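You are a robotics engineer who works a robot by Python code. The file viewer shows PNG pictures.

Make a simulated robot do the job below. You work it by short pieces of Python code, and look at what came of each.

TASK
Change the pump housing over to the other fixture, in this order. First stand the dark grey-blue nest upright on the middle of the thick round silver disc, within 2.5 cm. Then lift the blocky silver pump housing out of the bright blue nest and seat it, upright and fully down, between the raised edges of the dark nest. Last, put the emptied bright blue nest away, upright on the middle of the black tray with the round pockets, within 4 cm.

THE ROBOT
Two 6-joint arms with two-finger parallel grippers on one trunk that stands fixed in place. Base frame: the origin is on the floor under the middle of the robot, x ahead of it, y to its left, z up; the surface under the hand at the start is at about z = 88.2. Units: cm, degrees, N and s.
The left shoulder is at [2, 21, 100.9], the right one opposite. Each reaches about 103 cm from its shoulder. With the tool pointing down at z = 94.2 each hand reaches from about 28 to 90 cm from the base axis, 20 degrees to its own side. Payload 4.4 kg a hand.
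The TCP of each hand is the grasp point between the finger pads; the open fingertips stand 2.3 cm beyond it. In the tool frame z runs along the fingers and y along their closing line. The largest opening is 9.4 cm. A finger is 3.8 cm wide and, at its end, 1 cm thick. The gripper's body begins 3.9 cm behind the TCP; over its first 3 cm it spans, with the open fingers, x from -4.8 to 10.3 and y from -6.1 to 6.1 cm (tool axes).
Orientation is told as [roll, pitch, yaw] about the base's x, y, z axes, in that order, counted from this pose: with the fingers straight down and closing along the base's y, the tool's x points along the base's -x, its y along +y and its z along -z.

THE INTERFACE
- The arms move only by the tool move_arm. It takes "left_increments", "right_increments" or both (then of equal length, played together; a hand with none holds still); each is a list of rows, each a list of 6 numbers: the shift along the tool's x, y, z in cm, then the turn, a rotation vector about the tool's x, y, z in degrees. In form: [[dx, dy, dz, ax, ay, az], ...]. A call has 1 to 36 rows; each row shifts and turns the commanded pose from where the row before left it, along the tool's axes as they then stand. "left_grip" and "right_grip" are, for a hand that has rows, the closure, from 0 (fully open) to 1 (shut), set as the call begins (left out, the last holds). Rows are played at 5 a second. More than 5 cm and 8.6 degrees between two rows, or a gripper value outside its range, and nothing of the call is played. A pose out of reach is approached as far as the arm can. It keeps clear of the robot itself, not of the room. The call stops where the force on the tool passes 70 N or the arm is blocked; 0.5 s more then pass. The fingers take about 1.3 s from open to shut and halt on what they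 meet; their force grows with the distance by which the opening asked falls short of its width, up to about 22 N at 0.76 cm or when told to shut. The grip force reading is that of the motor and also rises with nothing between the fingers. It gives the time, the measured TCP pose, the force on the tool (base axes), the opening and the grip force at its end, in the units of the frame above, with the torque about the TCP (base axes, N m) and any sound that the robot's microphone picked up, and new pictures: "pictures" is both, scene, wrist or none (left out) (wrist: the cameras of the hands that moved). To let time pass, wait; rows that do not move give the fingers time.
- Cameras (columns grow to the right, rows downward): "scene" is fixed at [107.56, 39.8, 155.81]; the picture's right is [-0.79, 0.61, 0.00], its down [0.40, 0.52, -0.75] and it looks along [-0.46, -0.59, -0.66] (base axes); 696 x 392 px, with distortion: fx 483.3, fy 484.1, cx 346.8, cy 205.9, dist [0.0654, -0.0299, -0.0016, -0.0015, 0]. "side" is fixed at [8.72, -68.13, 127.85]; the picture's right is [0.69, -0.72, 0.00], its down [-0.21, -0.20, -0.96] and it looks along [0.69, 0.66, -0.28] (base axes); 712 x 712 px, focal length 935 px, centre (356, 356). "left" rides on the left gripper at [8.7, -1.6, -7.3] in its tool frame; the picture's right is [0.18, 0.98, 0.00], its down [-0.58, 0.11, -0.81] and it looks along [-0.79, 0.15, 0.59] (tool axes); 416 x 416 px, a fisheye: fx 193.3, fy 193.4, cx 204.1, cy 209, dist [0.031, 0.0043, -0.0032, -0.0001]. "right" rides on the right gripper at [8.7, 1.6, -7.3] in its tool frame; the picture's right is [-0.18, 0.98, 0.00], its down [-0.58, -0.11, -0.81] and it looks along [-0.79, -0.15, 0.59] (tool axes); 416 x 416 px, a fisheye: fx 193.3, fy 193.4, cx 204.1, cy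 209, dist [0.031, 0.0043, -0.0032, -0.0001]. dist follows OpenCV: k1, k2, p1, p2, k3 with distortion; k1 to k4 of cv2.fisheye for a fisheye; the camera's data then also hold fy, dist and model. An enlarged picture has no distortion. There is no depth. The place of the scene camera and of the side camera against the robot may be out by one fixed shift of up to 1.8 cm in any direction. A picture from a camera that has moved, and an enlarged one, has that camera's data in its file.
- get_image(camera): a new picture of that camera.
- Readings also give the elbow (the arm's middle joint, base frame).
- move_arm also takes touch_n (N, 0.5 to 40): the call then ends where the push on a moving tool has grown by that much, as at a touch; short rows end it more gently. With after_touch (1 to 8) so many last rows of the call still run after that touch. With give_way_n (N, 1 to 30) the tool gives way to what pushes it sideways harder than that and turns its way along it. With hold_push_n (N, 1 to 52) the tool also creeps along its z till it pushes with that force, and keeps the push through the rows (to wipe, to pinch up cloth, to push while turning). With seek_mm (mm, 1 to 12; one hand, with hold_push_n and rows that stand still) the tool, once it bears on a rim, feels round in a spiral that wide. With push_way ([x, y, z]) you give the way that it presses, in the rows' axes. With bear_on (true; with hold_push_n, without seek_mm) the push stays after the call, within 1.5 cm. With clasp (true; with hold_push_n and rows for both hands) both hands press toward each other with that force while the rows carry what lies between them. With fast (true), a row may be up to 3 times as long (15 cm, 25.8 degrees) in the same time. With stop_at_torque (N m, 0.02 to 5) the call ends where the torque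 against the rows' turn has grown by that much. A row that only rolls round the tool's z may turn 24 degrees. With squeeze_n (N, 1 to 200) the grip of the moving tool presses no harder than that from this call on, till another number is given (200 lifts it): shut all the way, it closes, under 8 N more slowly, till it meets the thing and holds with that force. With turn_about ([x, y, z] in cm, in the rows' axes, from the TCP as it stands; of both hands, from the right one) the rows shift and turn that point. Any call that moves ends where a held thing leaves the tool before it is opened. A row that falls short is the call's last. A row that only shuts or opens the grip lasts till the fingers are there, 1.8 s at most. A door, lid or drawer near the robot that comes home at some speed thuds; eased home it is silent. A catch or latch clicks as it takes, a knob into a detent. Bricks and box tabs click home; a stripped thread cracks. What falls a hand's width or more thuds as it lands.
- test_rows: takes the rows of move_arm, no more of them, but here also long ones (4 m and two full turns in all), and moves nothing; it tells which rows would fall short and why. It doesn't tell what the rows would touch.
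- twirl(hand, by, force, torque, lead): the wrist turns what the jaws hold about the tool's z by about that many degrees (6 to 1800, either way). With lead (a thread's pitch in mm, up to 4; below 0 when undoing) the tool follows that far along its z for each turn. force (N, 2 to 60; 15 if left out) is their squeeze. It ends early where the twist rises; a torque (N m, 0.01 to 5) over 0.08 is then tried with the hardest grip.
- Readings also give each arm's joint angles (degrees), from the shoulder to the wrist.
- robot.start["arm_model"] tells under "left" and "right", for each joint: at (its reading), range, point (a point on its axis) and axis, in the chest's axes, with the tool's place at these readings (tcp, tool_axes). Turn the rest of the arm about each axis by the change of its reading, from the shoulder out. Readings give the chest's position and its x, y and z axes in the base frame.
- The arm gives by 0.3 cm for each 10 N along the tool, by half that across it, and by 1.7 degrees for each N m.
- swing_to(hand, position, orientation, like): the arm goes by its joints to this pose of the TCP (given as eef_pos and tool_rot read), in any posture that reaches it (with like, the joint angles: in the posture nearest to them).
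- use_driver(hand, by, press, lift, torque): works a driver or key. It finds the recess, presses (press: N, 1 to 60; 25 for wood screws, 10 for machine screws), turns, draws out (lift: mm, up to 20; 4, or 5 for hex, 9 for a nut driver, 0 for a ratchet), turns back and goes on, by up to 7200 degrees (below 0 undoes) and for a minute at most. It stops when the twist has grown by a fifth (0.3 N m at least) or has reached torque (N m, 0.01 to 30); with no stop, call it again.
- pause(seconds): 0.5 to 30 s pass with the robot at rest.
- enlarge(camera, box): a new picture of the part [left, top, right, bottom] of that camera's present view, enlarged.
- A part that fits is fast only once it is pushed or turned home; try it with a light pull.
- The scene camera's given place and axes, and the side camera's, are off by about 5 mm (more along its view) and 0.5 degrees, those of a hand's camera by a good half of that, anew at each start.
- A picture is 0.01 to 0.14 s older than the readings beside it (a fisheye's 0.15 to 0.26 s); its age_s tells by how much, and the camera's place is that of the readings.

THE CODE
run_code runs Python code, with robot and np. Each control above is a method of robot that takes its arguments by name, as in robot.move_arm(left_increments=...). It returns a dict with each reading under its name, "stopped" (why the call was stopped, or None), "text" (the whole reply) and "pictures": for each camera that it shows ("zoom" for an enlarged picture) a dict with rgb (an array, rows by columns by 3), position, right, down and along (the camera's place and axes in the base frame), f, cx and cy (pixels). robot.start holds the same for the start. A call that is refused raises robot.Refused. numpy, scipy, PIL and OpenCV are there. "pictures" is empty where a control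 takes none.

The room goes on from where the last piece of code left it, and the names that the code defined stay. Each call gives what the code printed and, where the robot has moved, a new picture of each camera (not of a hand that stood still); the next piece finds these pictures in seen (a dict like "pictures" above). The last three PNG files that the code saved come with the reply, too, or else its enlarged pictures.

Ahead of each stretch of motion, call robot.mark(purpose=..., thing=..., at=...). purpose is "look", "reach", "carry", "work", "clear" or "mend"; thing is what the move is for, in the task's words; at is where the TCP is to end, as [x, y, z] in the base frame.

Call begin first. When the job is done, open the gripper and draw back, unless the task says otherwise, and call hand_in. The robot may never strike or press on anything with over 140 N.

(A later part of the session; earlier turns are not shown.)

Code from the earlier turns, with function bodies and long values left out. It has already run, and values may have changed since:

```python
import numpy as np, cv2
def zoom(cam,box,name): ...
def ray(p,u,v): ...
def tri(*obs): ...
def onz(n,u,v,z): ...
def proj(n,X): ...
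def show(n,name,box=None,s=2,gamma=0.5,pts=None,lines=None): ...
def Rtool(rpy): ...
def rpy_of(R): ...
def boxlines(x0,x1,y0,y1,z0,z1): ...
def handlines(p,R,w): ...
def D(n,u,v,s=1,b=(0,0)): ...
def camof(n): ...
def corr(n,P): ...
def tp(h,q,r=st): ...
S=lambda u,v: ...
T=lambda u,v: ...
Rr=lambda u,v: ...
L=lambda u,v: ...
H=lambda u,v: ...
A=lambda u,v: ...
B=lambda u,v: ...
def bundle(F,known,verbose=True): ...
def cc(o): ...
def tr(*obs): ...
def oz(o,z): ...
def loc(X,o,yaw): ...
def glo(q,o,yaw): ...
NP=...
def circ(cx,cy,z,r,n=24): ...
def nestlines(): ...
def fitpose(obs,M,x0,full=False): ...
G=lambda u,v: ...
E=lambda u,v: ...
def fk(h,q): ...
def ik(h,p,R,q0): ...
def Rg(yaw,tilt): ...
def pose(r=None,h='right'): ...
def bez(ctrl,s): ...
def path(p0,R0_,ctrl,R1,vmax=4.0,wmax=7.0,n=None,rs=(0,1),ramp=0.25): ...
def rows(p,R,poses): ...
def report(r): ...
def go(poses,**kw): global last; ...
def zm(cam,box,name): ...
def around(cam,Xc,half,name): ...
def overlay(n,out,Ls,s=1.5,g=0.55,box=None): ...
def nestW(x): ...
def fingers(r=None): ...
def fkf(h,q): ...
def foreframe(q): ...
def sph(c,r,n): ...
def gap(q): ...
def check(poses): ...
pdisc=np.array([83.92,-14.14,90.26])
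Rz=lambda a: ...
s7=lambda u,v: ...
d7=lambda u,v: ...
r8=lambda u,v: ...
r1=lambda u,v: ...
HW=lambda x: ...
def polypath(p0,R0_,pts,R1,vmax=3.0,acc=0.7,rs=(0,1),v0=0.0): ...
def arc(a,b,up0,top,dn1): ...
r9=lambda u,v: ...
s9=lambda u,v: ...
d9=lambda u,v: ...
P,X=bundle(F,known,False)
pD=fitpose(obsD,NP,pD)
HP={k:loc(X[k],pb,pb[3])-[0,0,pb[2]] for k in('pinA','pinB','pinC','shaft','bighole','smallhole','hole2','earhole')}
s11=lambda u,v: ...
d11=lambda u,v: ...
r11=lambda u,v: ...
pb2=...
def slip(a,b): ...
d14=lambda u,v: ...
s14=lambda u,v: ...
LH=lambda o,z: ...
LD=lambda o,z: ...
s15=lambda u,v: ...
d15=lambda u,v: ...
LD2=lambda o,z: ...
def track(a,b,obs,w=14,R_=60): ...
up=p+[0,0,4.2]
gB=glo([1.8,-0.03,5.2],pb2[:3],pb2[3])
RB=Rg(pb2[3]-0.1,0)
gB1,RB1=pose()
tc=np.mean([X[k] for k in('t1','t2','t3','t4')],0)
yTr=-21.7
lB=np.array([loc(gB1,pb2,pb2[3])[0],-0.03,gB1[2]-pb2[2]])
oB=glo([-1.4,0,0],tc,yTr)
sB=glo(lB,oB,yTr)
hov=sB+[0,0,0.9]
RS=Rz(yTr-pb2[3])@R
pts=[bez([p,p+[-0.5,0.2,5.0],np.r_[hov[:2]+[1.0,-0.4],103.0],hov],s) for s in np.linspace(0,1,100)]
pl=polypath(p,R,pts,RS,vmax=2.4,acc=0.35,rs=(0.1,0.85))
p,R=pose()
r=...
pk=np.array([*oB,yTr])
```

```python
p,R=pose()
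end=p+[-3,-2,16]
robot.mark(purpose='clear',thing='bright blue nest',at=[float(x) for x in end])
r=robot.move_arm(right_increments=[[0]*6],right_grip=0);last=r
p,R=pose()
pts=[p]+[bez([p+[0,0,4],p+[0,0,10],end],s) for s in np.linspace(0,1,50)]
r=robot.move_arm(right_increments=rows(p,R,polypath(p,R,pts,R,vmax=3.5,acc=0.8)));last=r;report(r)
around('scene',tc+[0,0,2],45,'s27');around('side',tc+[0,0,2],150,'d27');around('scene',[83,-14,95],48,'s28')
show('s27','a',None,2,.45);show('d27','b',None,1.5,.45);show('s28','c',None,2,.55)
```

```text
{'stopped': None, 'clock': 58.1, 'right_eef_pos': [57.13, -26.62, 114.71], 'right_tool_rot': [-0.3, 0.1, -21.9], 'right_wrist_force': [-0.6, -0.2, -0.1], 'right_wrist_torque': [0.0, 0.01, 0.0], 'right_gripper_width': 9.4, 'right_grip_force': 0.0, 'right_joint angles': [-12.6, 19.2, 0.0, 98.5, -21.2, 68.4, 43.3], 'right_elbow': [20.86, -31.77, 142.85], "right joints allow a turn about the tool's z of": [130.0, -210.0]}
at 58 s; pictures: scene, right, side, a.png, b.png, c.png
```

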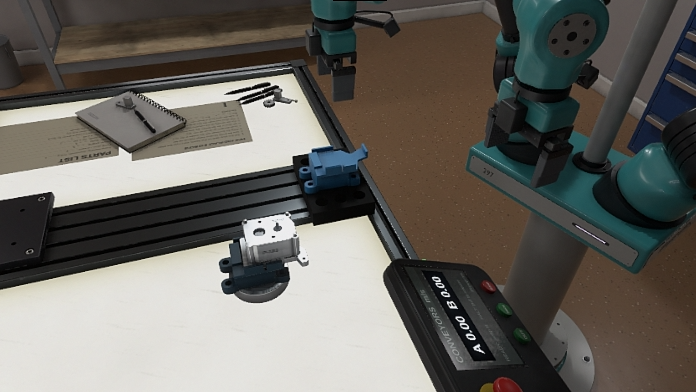

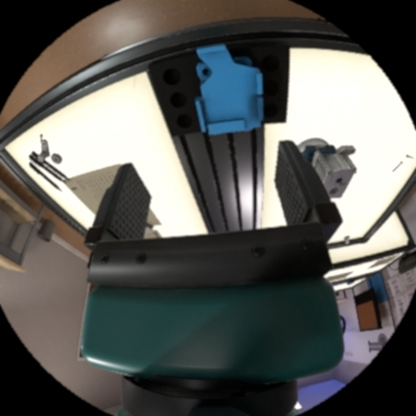

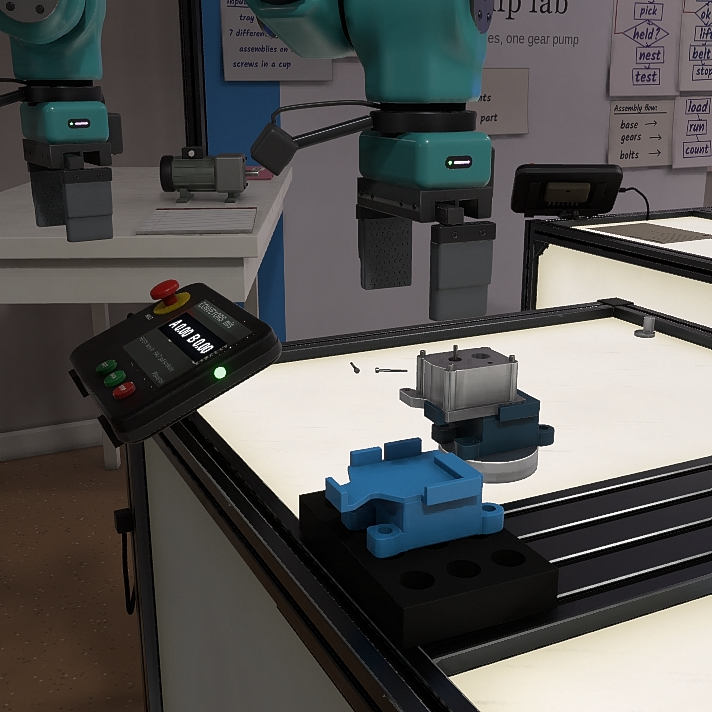

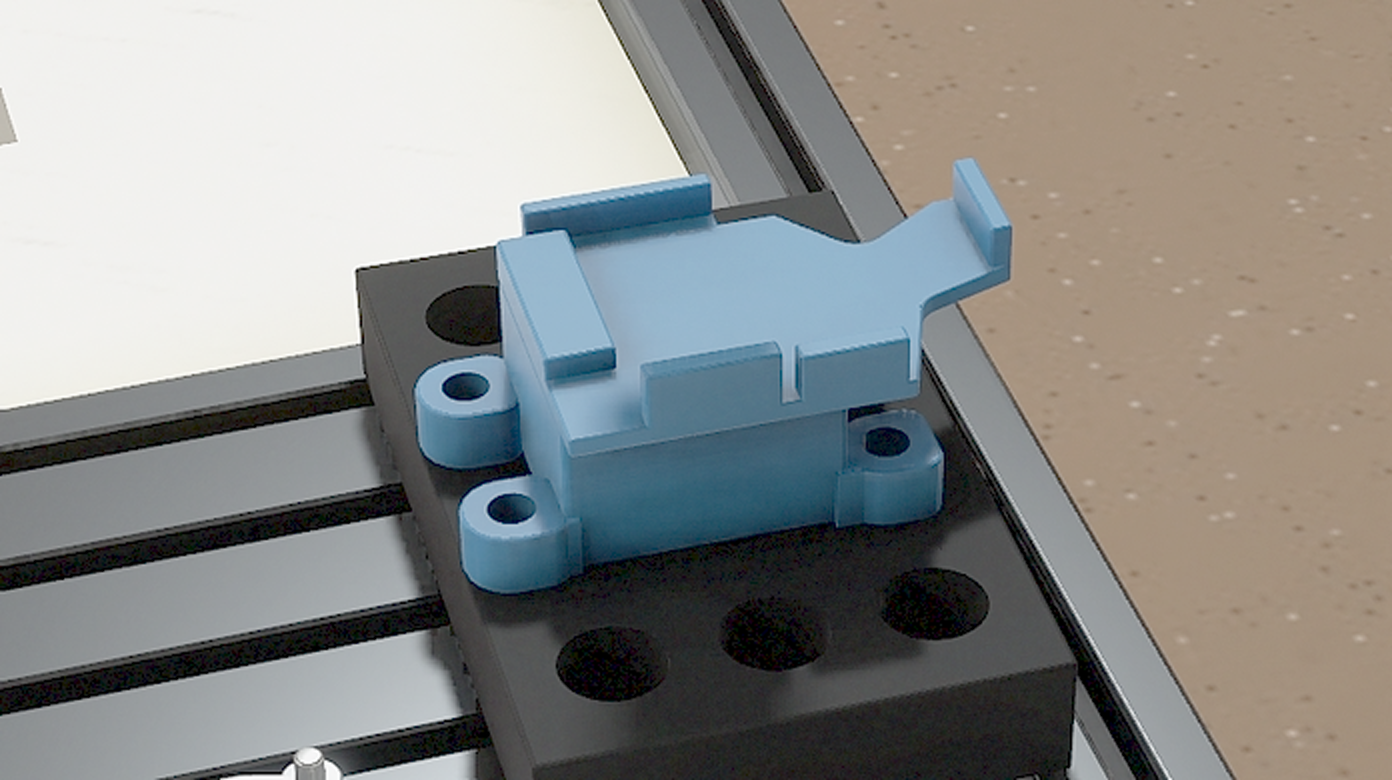

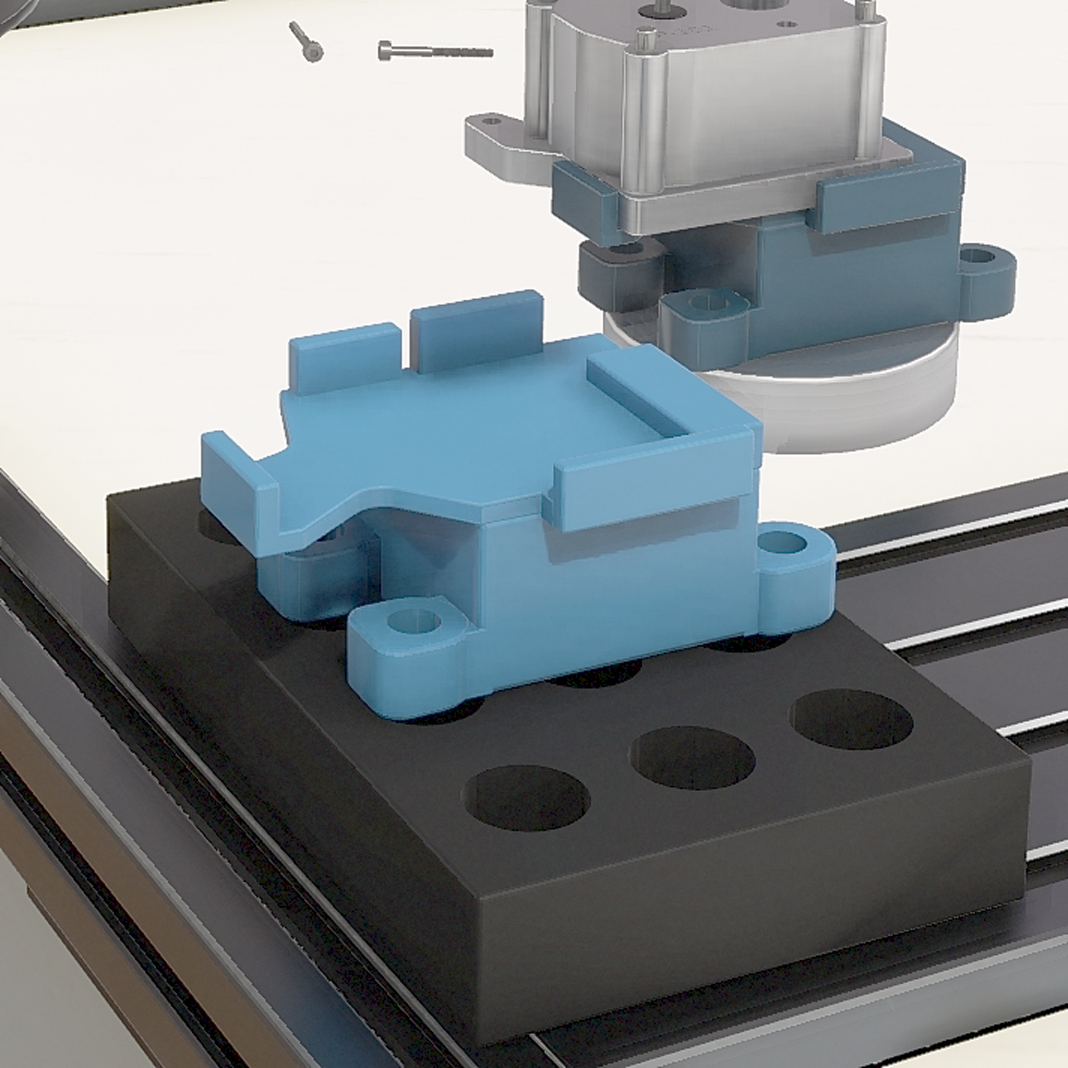

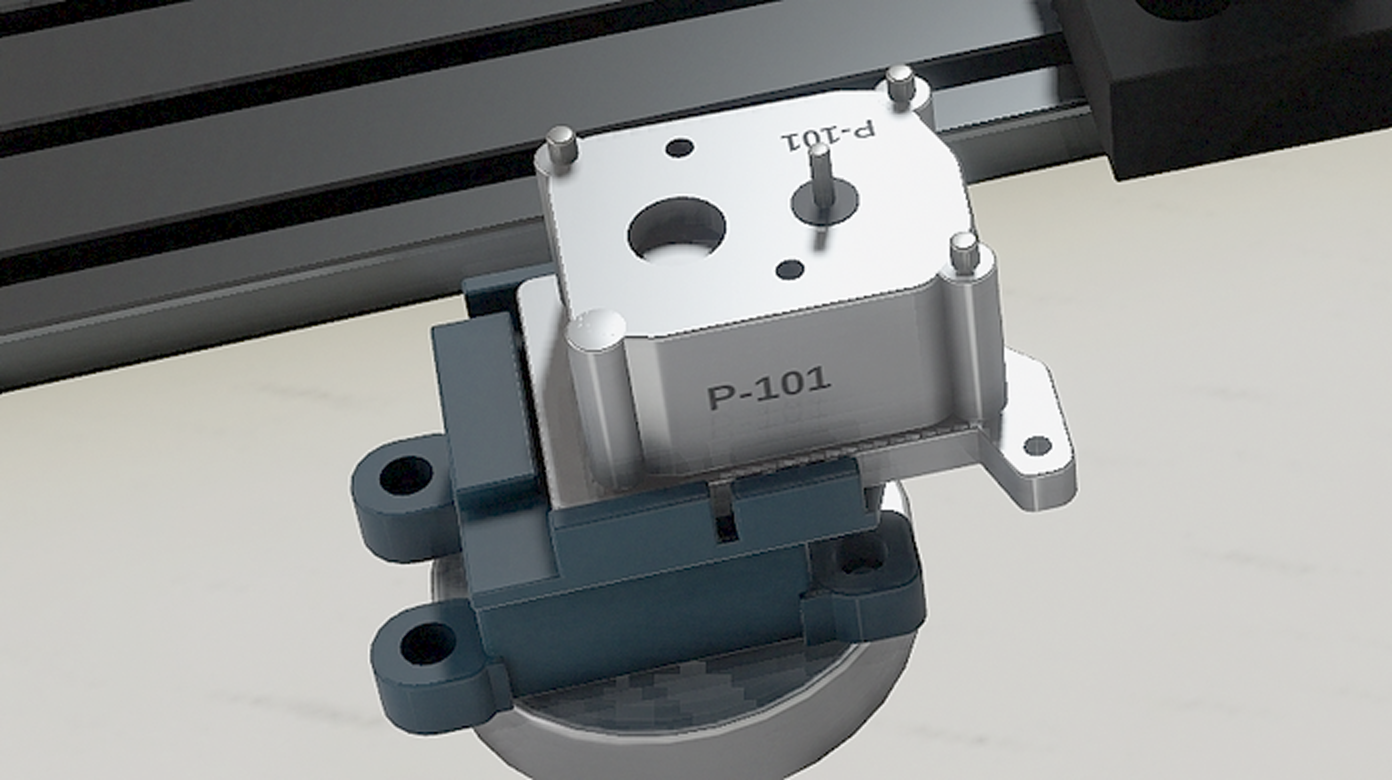

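```python
s27=lambda u,v:D('s27',u,v,2);d27=lambda u,v:D('d27',u,v,1.5);s28=lambda u,v:D('s28',u,v,2);d22=lambda u,v:D('d22',u,v,1.5)
fb=fitpose([('h1',s27(465,386)),('h2',s27(511,509)),('h4',s27(887,441)),('h3',d27(414,621)),('h1',d27(782,542)),('tail_a',d27(257,488)),('tail_a',s27(973,158)),('corner',s27(777,215)),('corner',d27(482,504)),('corner2',s27(569,440)),('corner2',d27(602,334))],NP,pk,True)
print('tray middle in blue nest frame',loc(tc,fb,fb[3])[:2],'(nest middle is x 0.7 to 2.0)')
fd=fitpose([('h1',s28(406,475)),('h2',s28(428,643)),('h4',s28(860,554)),('h3',d22(517,871)),('h1',d27(978,256)),('tail_a',d22(294,646)),('corner2',s28(473,596)),('blk2',s28(457,490)),('lipm_n',d22(757,622))],NP,pD,True)
print('disc middle in dark nest frame',loc(pdisc,fd,fd[3])[:2])
fh=fitpose([('pinA',s28(559,135)),('pinB',s28(899,75)),('pinC',s28(963,241)),('shaft',s28(819,149)),('bighole',s28(677,230)),('earhole',s28(1037,446)),('pinA',d22(844,237)),('pinB',d22(387,301)),('pinC',d22(180,201)),('shaft',d22(423,161)),('bighole',d22(612,241)),('earhole',d22(65,492))],HP,pD,True)
print('housing vs seat',loc(fh[:3],fd,fd[3])[:2],round(fh[2]-fd[2],2))
```

```text
fit [ 58.78 -23.88  93.37 -22.42   0.18  -0.  ] [0.01 0.06 0.03 0.04 0.03 0.01 0.03 0.07 0.03 0.03 0.05]
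tray middle in blue nest frame [ 1.39 -0.28] (nest middle is x 0.7 to 2.0)
fit [ 82.86 -13.51  90.72 -22.77  -0.14  -0.13] [0.03 0.03 0.02 0.01 0.04 0.03 0.02 0.03 0.03]
disc middle in dark nest frame [ 1.22 -0.17]
fit [ 8.279e+01 -1.344e+01  9.071e+01 -2.276e+01  2.000e-02  8.000e-02] [0.03 0.04 0.02 0.01 0.03 0.01 0.01 0.01 0.01 0.02 0.02 0.02]
housing vs seat [-0.09  0.03] -0.01
at 58 s; pictures: none, as the robot has not moved
```

Request:
hand_in()

```text
Handed in.
```

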